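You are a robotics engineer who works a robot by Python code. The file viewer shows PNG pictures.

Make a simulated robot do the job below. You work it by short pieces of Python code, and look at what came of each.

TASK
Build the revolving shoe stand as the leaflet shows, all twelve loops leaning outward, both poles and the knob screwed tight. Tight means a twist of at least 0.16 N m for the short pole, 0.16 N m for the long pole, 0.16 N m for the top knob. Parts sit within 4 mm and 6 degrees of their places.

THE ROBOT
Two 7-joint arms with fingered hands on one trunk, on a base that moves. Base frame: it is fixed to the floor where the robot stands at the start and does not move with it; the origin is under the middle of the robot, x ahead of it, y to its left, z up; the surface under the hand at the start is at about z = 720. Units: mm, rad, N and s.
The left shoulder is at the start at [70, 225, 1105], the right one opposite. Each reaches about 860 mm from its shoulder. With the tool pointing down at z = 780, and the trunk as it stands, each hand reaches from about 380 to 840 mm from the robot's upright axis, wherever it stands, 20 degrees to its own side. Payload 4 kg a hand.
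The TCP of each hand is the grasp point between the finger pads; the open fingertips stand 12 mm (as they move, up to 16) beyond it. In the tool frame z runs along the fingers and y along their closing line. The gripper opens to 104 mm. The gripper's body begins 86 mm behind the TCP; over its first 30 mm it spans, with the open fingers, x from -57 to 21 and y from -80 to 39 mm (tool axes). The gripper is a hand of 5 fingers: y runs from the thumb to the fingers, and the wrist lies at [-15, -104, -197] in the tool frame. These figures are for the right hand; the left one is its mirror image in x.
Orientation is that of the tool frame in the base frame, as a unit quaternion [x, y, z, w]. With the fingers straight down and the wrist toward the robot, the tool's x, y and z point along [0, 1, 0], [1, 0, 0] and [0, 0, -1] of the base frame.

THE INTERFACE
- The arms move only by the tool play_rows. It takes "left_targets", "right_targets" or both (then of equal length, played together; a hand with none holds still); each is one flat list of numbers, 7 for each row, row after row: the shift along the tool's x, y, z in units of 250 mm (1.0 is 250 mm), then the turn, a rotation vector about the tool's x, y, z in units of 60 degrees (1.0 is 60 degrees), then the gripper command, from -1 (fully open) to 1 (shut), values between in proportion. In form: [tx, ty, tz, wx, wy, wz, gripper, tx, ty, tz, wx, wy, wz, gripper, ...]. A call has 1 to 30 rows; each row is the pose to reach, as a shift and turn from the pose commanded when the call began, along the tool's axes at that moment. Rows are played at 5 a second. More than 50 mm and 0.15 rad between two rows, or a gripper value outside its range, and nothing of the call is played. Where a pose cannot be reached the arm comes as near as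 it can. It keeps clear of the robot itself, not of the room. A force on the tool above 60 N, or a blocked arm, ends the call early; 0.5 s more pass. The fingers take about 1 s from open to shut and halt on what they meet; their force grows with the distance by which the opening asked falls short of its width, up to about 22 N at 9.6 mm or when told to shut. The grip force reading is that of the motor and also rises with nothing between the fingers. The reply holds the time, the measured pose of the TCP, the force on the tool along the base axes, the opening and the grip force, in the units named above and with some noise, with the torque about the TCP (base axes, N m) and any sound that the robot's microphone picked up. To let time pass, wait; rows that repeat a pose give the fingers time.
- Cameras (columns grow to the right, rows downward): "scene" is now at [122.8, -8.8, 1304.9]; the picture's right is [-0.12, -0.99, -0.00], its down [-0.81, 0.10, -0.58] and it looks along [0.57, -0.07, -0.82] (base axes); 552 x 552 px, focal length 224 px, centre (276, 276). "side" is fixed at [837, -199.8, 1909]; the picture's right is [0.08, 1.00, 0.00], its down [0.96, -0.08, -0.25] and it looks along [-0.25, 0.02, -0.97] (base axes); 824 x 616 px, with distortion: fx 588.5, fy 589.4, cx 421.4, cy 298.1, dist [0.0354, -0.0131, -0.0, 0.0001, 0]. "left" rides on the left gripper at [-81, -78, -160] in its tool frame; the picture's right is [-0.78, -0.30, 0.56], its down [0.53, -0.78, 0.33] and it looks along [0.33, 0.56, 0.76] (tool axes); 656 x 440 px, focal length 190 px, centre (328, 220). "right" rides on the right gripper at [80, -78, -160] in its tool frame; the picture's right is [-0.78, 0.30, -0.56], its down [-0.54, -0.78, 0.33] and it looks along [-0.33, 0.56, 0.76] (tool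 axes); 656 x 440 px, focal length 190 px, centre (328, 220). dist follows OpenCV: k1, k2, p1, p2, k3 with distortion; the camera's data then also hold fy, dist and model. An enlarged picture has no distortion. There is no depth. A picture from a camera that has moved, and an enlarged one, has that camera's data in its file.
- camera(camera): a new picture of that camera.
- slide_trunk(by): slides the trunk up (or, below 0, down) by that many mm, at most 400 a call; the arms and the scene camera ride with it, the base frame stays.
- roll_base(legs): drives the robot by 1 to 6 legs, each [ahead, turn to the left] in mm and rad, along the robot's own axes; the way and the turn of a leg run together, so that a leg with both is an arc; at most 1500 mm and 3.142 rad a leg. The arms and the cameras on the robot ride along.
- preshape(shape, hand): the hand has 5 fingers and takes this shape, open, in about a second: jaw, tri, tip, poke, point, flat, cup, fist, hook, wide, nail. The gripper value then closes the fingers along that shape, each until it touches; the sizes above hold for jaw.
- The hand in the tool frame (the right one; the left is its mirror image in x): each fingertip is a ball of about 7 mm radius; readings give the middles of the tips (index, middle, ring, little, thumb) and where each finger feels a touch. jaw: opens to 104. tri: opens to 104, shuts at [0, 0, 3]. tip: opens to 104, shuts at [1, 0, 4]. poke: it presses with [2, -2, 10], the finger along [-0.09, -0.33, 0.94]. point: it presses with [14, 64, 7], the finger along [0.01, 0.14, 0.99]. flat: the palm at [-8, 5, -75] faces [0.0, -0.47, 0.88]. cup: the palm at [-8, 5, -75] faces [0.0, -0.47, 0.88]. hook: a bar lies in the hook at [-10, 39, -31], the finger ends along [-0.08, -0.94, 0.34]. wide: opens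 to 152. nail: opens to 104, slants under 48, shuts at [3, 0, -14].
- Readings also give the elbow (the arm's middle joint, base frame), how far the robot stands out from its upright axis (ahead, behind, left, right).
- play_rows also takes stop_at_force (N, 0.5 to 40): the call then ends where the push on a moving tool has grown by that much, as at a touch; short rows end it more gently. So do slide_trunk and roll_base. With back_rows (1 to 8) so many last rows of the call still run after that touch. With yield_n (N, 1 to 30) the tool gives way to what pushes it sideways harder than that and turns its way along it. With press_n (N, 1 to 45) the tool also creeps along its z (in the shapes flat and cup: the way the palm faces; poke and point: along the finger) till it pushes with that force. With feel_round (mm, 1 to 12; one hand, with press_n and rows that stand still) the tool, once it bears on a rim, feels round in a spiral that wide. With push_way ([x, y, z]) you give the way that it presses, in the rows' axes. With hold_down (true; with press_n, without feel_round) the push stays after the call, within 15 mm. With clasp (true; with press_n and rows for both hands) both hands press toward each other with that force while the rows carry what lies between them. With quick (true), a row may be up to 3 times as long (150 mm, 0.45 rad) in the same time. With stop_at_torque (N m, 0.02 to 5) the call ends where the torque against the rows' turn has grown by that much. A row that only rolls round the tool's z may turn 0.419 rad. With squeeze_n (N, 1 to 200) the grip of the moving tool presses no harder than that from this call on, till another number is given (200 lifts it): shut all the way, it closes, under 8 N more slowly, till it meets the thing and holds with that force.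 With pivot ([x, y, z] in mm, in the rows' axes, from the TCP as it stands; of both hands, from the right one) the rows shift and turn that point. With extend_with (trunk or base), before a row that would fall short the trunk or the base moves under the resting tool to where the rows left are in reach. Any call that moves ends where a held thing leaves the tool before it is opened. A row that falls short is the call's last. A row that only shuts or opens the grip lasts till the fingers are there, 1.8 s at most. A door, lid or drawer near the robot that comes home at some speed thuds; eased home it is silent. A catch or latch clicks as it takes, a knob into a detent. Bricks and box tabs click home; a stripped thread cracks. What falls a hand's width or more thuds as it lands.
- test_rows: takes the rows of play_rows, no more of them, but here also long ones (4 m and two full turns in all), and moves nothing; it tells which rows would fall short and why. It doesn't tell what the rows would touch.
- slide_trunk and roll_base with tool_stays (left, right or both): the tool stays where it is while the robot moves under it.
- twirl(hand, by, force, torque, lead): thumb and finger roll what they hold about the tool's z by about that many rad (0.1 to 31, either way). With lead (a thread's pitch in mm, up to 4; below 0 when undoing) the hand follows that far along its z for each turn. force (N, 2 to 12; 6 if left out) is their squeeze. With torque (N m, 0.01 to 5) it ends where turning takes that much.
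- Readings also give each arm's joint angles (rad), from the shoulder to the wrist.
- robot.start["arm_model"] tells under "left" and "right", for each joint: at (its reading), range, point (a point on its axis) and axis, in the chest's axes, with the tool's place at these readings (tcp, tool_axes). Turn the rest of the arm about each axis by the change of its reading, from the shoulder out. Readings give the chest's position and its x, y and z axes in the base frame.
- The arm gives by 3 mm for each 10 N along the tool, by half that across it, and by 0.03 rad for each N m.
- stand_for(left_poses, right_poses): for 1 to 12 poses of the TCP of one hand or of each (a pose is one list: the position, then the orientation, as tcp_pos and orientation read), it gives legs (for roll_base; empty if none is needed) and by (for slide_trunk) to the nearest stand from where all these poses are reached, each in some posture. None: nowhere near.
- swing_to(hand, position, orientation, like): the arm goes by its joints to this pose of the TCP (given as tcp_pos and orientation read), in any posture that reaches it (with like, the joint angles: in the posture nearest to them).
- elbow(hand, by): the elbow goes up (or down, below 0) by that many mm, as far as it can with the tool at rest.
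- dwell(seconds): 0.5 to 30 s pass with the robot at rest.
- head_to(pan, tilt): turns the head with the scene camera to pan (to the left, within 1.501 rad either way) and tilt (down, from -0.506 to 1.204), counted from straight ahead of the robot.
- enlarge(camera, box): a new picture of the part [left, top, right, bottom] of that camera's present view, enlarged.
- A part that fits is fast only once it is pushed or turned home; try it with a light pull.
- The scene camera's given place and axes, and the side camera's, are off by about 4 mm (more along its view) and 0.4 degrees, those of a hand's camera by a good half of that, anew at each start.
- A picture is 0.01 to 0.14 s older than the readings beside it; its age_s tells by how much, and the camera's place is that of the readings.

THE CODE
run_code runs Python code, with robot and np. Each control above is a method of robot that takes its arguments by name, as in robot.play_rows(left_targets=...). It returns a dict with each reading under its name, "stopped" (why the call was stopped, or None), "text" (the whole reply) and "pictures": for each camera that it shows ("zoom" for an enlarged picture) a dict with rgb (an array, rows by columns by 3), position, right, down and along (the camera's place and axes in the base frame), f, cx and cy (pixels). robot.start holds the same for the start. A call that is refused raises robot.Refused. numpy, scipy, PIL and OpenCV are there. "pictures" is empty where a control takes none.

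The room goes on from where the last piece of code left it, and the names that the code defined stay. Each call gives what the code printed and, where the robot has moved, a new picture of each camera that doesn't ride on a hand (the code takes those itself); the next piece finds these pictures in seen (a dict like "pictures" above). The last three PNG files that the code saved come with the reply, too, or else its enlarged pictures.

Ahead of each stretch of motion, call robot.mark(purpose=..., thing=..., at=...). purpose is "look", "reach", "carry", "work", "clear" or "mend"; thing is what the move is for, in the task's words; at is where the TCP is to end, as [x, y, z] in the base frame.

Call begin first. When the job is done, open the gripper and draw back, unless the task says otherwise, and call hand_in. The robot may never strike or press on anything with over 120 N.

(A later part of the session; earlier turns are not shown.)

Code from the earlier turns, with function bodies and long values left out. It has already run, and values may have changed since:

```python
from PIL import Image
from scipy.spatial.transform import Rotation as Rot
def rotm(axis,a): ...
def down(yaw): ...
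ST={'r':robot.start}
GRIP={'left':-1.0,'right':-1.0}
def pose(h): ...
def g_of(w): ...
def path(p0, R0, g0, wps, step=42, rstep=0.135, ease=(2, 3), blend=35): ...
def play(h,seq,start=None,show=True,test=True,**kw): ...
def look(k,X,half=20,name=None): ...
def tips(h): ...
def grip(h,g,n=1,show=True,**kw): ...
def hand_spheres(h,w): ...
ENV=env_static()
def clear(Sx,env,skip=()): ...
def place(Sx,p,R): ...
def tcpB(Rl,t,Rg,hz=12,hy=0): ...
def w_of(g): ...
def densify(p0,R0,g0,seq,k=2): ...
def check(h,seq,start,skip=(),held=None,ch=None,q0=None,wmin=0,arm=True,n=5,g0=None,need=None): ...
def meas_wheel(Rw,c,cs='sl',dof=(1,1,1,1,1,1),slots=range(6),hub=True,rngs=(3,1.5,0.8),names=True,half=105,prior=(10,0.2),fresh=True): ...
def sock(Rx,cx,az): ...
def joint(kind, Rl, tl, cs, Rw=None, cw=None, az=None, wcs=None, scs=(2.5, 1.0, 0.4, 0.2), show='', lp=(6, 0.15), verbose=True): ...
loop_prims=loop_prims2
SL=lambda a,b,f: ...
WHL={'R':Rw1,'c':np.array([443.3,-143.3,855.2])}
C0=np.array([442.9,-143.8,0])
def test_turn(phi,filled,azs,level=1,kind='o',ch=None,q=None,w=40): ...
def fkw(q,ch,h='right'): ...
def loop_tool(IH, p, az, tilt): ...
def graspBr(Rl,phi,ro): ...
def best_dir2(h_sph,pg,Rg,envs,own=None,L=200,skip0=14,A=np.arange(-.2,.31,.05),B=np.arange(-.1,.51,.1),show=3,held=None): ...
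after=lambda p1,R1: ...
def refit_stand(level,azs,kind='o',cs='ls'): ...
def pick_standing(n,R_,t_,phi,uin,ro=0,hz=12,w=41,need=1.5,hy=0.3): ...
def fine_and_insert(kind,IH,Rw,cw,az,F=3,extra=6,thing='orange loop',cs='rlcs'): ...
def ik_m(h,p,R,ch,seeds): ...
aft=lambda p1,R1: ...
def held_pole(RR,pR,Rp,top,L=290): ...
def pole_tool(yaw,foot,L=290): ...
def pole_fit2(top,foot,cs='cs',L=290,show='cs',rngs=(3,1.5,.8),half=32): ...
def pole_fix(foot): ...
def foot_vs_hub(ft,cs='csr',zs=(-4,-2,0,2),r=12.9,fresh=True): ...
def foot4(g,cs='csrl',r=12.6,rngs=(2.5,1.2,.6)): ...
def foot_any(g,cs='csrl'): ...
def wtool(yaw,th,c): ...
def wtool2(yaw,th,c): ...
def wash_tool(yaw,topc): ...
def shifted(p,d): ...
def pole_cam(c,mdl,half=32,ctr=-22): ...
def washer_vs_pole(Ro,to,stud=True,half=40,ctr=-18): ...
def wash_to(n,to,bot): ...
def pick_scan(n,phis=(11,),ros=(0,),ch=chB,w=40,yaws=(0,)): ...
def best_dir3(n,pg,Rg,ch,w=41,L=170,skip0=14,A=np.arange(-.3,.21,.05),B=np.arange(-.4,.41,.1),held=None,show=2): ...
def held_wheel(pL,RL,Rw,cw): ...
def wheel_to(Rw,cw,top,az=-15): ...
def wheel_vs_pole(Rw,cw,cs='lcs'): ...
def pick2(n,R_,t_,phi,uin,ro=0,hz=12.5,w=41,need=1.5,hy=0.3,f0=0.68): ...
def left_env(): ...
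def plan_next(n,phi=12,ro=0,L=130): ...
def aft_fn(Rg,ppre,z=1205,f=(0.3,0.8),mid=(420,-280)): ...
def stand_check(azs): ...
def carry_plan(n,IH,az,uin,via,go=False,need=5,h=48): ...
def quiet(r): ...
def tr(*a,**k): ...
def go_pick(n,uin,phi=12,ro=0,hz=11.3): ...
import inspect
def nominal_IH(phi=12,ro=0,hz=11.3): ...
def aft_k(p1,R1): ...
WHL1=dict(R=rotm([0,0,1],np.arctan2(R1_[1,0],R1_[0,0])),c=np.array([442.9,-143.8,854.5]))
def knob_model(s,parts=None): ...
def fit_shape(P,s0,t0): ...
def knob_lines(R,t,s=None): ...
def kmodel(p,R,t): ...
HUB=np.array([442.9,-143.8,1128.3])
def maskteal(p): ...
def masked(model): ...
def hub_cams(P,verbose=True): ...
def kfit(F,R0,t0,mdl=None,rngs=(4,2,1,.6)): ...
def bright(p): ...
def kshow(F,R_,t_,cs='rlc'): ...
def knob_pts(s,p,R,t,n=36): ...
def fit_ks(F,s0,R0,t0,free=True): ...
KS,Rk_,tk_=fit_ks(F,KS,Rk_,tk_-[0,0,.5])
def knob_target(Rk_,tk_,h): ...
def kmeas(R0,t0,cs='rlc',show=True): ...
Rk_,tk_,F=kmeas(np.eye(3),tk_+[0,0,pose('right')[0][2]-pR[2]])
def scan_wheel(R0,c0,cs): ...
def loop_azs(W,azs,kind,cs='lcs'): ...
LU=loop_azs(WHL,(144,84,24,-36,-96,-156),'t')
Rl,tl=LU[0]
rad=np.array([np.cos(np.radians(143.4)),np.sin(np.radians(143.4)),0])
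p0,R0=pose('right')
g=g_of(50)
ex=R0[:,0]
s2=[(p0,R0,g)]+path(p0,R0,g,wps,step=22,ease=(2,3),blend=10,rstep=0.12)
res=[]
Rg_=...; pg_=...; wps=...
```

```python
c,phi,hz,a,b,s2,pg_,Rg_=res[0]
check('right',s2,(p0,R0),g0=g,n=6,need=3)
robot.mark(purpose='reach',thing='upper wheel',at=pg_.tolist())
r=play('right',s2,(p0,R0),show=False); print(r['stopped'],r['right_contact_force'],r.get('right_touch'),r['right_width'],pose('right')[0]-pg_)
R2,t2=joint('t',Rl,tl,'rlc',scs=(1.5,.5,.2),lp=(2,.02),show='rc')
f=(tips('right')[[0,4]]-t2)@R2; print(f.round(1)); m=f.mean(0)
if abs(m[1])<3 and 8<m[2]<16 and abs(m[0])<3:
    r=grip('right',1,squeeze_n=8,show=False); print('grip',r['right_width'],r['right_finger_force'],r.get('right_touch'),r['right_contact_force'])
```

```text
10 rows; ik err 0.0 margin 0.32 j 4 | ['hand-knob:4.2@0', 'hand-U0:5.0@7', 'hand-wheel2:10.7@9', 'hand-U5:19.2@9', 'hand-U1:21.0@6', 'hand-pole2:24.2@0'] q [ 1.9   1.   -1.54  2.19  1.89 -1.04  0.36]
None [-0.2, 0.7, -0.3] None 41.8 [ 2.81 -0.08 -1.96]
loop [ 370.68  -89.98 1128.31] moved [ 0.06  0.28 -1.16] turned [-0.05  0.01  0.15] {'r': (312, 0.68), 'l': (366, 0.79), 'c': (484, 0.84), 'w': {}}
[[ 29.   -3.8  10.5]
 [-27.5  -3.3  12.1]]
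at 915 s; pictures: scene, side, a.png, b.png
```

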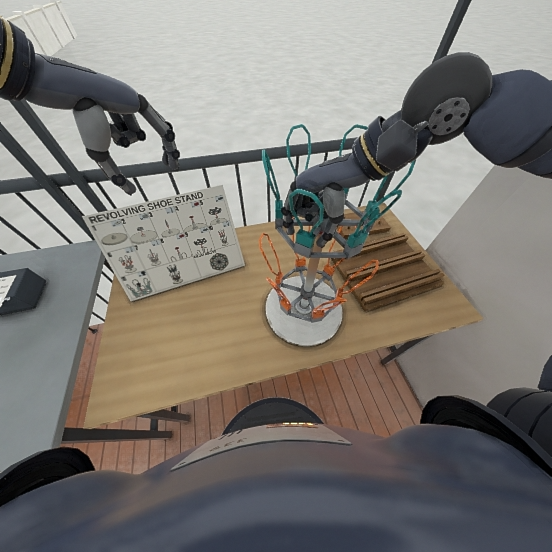

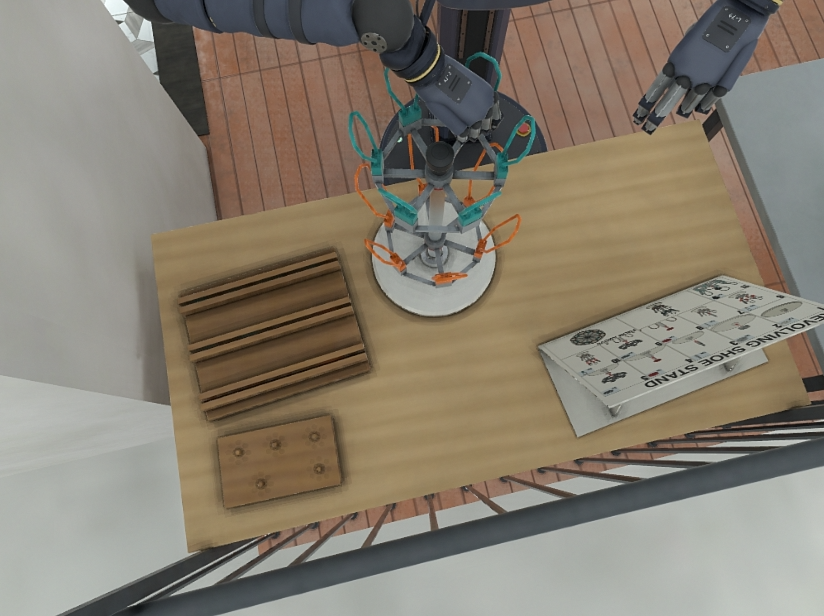

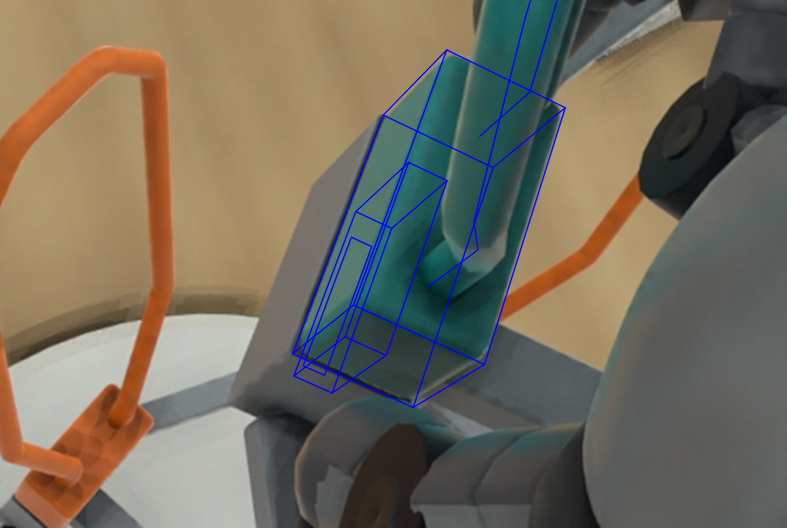

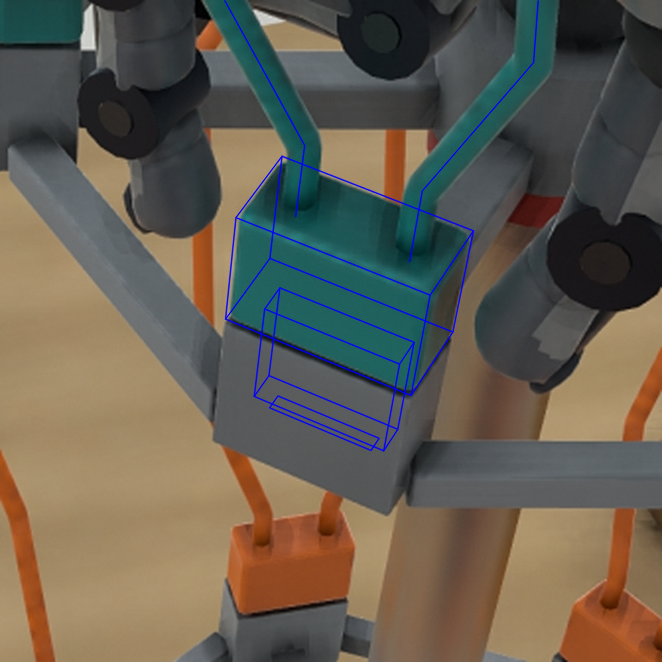

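```python
pR,RR=pose('right'); p1=pR+R2@[-m[0],-m[1]-0.3,0.7]
aft_end=lambda p1,R1:[(np.array([400,-260,1325.]),SL(R1,down(20),0.6),g_of(70)),(np.array([400,-430,1290.]),down(20),-1)]
r=play('right',[(p1,RR,GRIP['right']),(p1,RR,1)],(pR,RR),squeeze_n=9,show=False); print('grip',r['right_width'],r['right_finger_force'],r.get('right_touch'),r['right_contact_force'])
assert 22<r['right_width']<33
tr(2,143.4,155.2,(-60,-120,-180,-240,-300),'t',aft_end,need=-50,rise=135,go=False,lift=0)
```

```text
grip 27.6 9.1 [[0.6, 14.4, 3.9], None, None, None, [-0.5, -17.7, 3.3]] [0.1, 0.5, 0.1]
turn: clearance (13.2, 'knob') margin 0.32 0.0
15 rows; ik err 0.0 margin 0.3 j 6 | ['hand-U5:4.2@0', 'hand-knob:11.9@1', 'hand-U4:21.7@0', 'hand-U0:24.7@1', 'hand-pole2:41.1@0', 'arm-U4:52.4@0'] q [ 2.24  1.42 -1.42  1.7   1.8  -1.71  0.04]
at 916 s; pictures: scene, side
```

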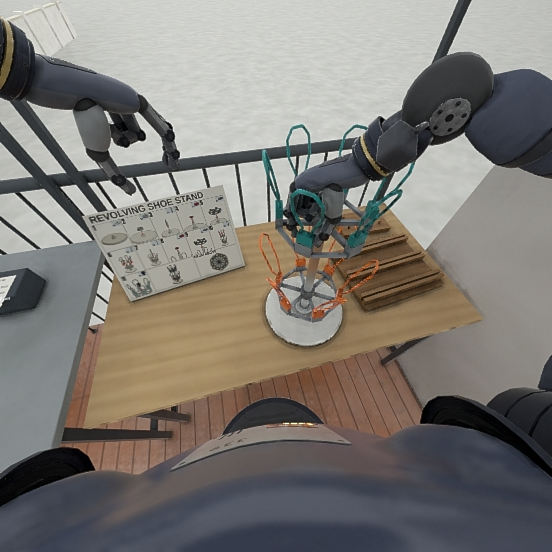

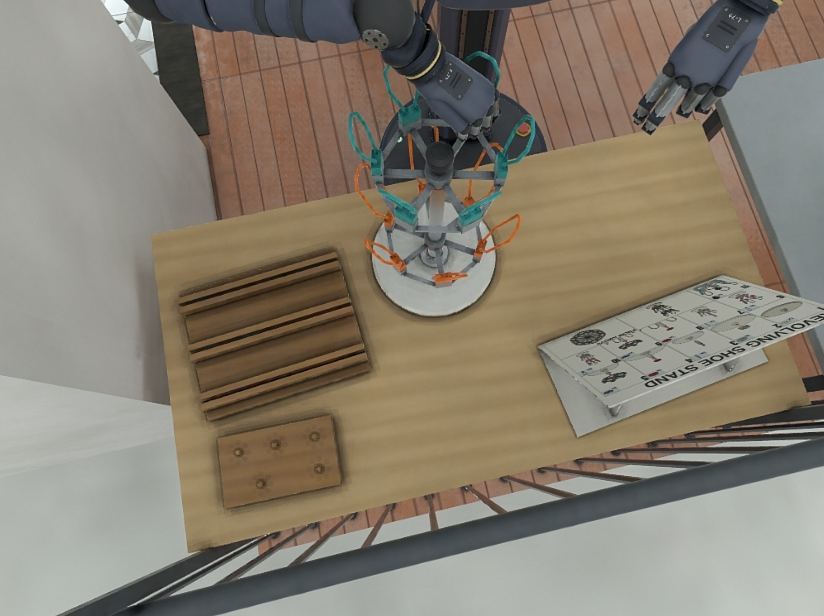

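```python
r=tr(2,143.4,155.2,(-60,-120,-180,-240,-300),'t',lambda p1,R1:[(np.array([410,-260,1320.]),SL(R1,down(25),0.6),g_of(70)),(np.array([440,-440,1260.]),down(25),-1)],need=2,rise=135,lift=0,stop_at_force=1.5,thing='upper wheel')
print(r['stopped'],r['right_tcp_pos'],r['right_width'],r['right_contact_force'],[l for l in r['text'].split('\n') if 'ound' in l])
```

```text
turn: clearance (13.2, 'knob') margin 0.32 0.0
16 rows; ik err 0.0 margin 0.36 j 4 | ['hand-U5:4.2@0', 'hand-knob:11.9@1', 'hand-U4:21.7@0', 'hand-U0:24.9@1', 'hand-pole2:41.1@0', 'hand-U3:50.3@10'] q [ 2.14  1.39 -1.46  1.61  1.82 -1.6  -0.13]
turned None [-0.4, 0.8, -0.4]
t 921.6 stopped: None

None [439.8, -441.0, 1259.0] 99.2 [-0.7, 0.4, 0.7] []
at 922 s; pictures: scene, side
```

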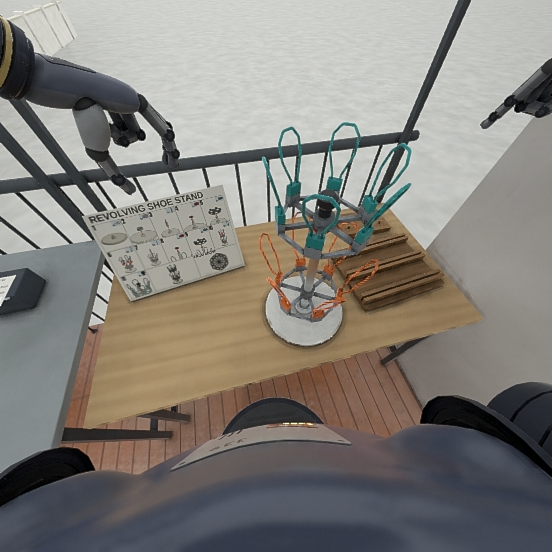

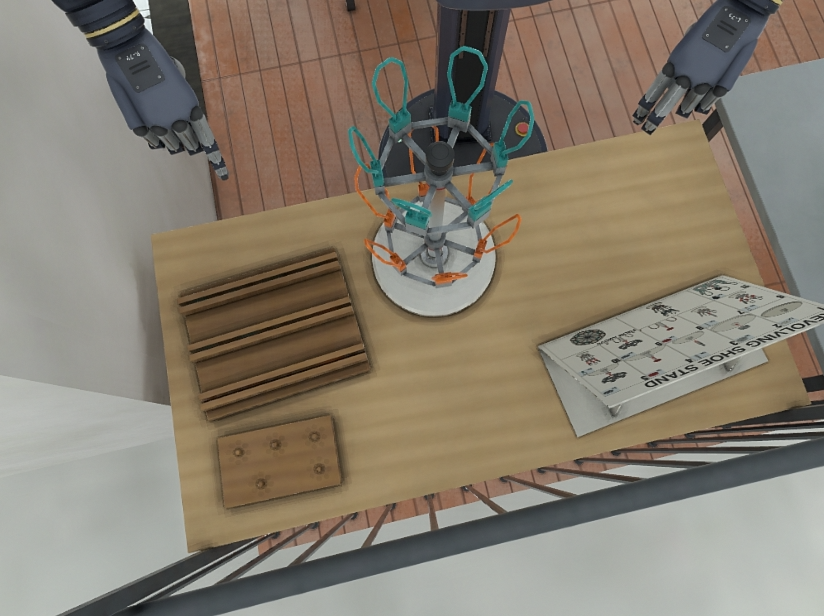

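```python
WHL['R'],WHL['c']=meas_wheel(WHL['R'],WHL['c'],'lcs',names=False,rngs=(4,2,1.2,.8),prior=(1.5,.05))
LU=loop_azs(WHL,(155,95,35,-25,-85,-145),'t')
LS=loop_azs(WHL1,(125,65,5,-55,-115,-175),'o')
P={k:look(k,HUB+[0,0,20],32) for k in 'lcs'}; F=hub_cams(P); _,Rk_,tk_=fit_ks(F,KS,np.eye(3),tk_,free=False)
p=look('c',np.array([443,-144,985.]),125); Image.fromarray(p['rgb']).resize((1100,1100),Image.LANCZOS).save('a.png')
p=look('l',np.array([443,-144,800.]),38); Image.fromarray(p['rgb']).resize((1100,738),Image.LANCZOS).save('b.png')
p=look('l',HUB+[0,0,0],40); Image.fromarray(p['rgb']).resize((1100,738),Image.LANCZOS).save('c.png')
```

```text
wheel lcs [ 442.61 -143.49 1127.57] az 94.78 up [-0.0012, -0.0056, 1.0] {'n': [106, 116, 123], 'inl': 0.52, 'med': 0.37}
155 az 155.0 mod 35.0 r 90.5 z 1129.4 in slot [-0.5  0.1  1.8] [-0.2  0.4  0.4] {'l': 0.65, 'c': 0.88, 's': 0.9}
95 az 94.9 mod 34.9 r 90.3 z 1129.3 in slot [ 0.1 -0.   1.3] [-0.4  0.2  1.6] {'l': 0.74, 'c': 0.87, 's': 0.91}
35 az 34.9 mod 34.9 r 89.8 z 1129.0 in slot [ 0.3 -0.2  1.1] [-0.3 -0.1  0.1] {'l': 0.7, 'c': 0.88, 's': 0.89}
-25 az -25.2 mod 34.8 r 89.9 z 1129.3 in slot [0.2 0.3 1.8] [-0.  -0.3  0.1] {'l': 0.76, 'c': 0.79, 's': 0.85}
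-85 az -85.4 mod 34.6 r 90.2 z 1129.1 in slot [0.  0.5 2. ] [ 0.2 -0.1  0.3] {'l': 0.82, 'c': 0.83, 's': 0.97}
-145 az -145.3 mod 34.7 r 89.9 z 1129.1 in slot [-0.2 -0.1  1.9] [0.1 0.4 0. ] {'l': 0.42, 'c': 0.79, 's': 0.88}
125 az 124.9 mod 4.9 r 91.1 z 854.1 in slot [ 0.6  1.1 -0.4] [-0.4  1.2  2.6] {'l': 0.36, 'c': 0.31, 's': 0.5}
65 az 65.0 mod 5.0 r 90.2 z 855.0 in slot [0.5 0.2 0.5] [-1.4  0.  -0. ] {'l': 0.37, 'c': 0.77, 's': 0.93}
5 az 5.2 mod 5.2 r 90.5 z 854.1 in slot [ 0.2  0.5 -0.4] [-1.6  0.2  0.1] {'l': 0.81, 'c': 0.74, 's': 0.55}
-55 az -55.0 mod 5.0 r 90.3 z 854.6 in slot [0.4 0.3 0.1] [-1.5 -0.1 -0. ] {'l': 0.27, 'c': 0.75, 's': 0.82}
-115 az -114.5 mod 5.5 r 90.3 z 854.0 in slot [-0.3  0.3 -0.5] [-1.5  0.   0.1] {'l': 0.66, 'c': 0.63, 's': 0.77}
-175 az -174.7 mod 5.3 r 90.3 z 854.0 in slot [ 0.   0.3 -0.5] [-1.5  0.   0. ] {'l': 0.88, 'c': 0.72, 's': 0.61}
l hub seen at [ 0.36 -0.06  0.25] {'n': [11], 'inl': 0.73, 'med': 0.08}
c hub seen at [-0.72 -0.05 -0.83] {'n': [20], 'inl': 0.95, 'med': 0.05}
s hub seen at [ 0.28  0.14 -0.13] {'n': [21], 'inl': 0.95, 'med': 0.01}
shape [ 12.06  -7.02 -21.62 -28.    12.76 -47.43  19.67] top [ 0.23  0.58 48.34] foot [-0.02  0.42  0.91] up [0.005, 0.003, 1.0] [38, 74, 92] 0.13
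at 922 s; pictures: a.png, b.png, c.png
```

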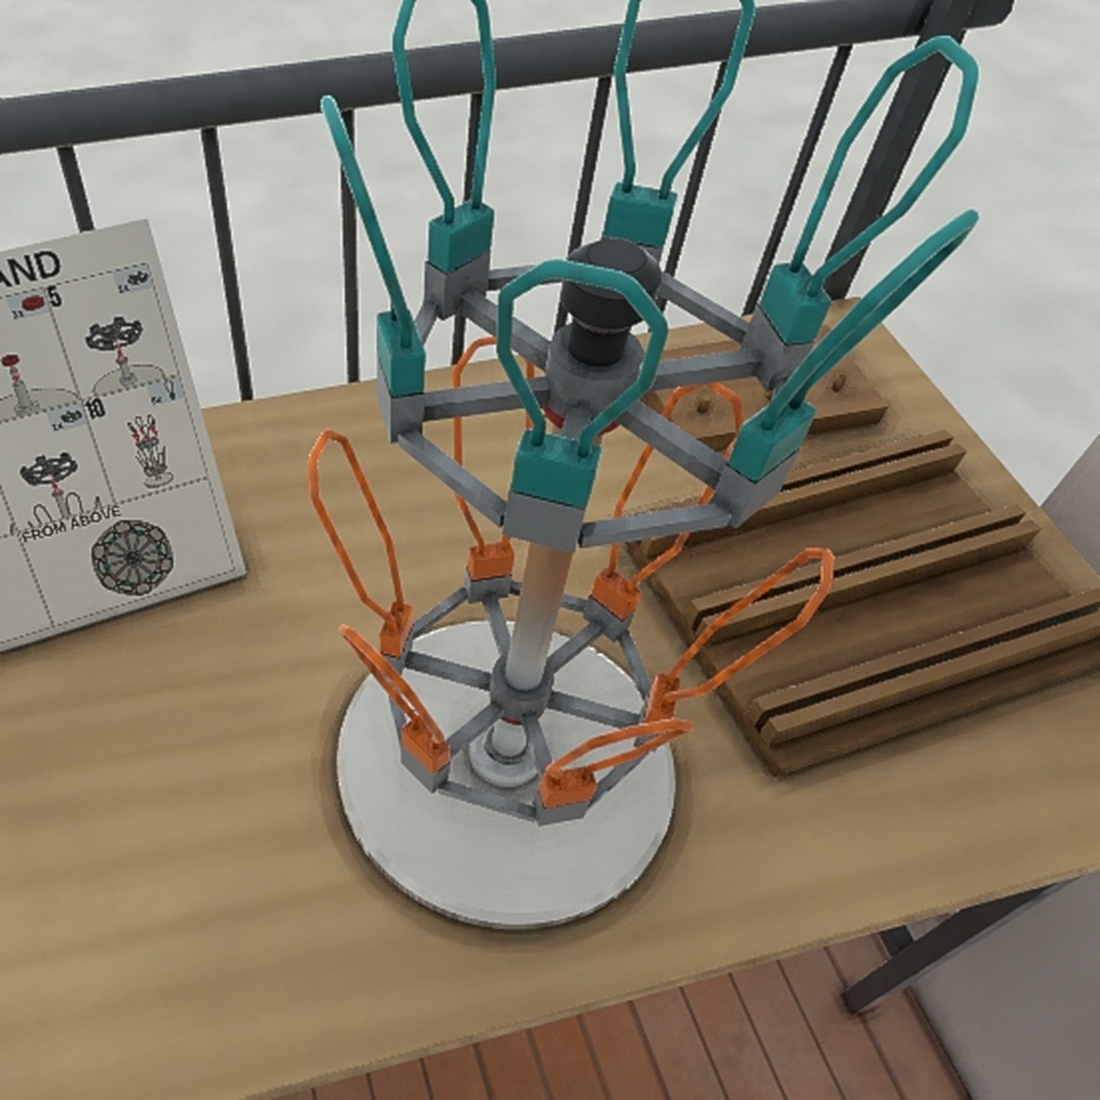

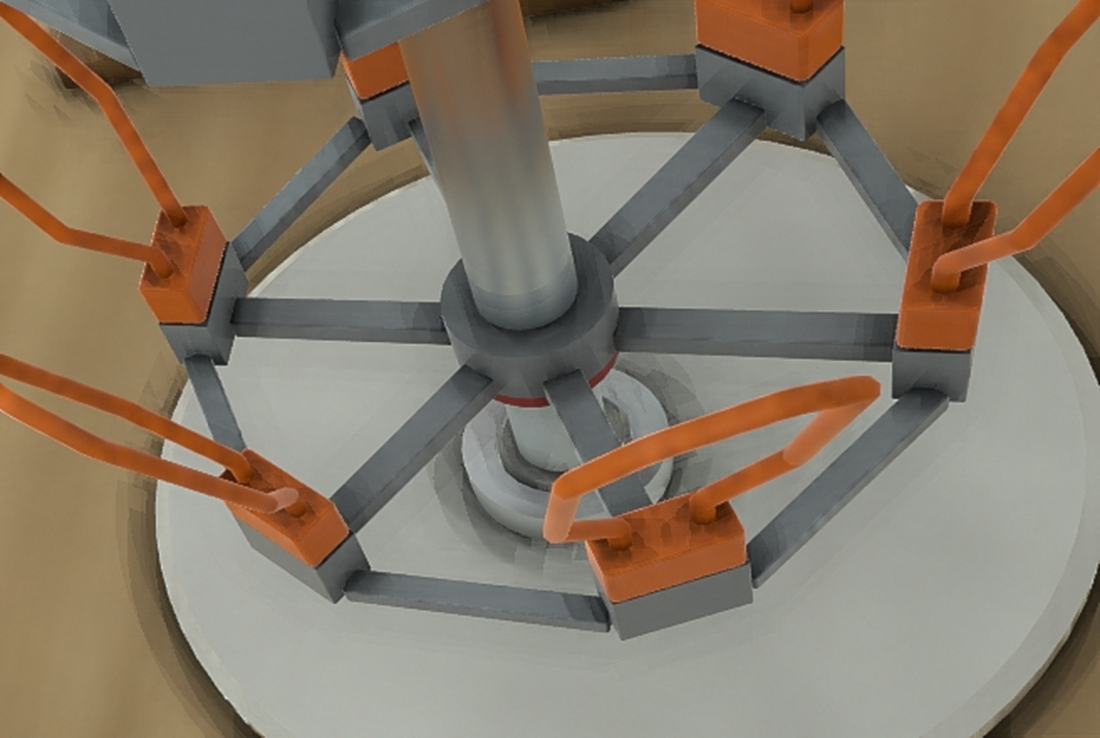

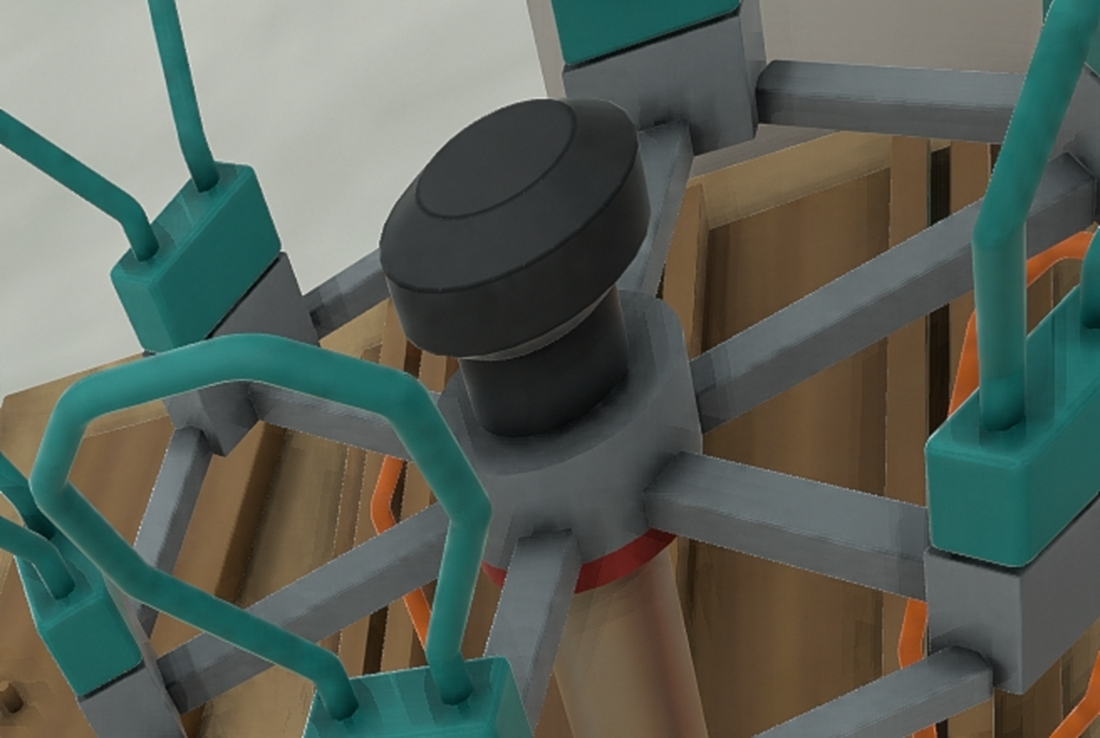

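Request:
hand_in()

```text
Handed in.
```

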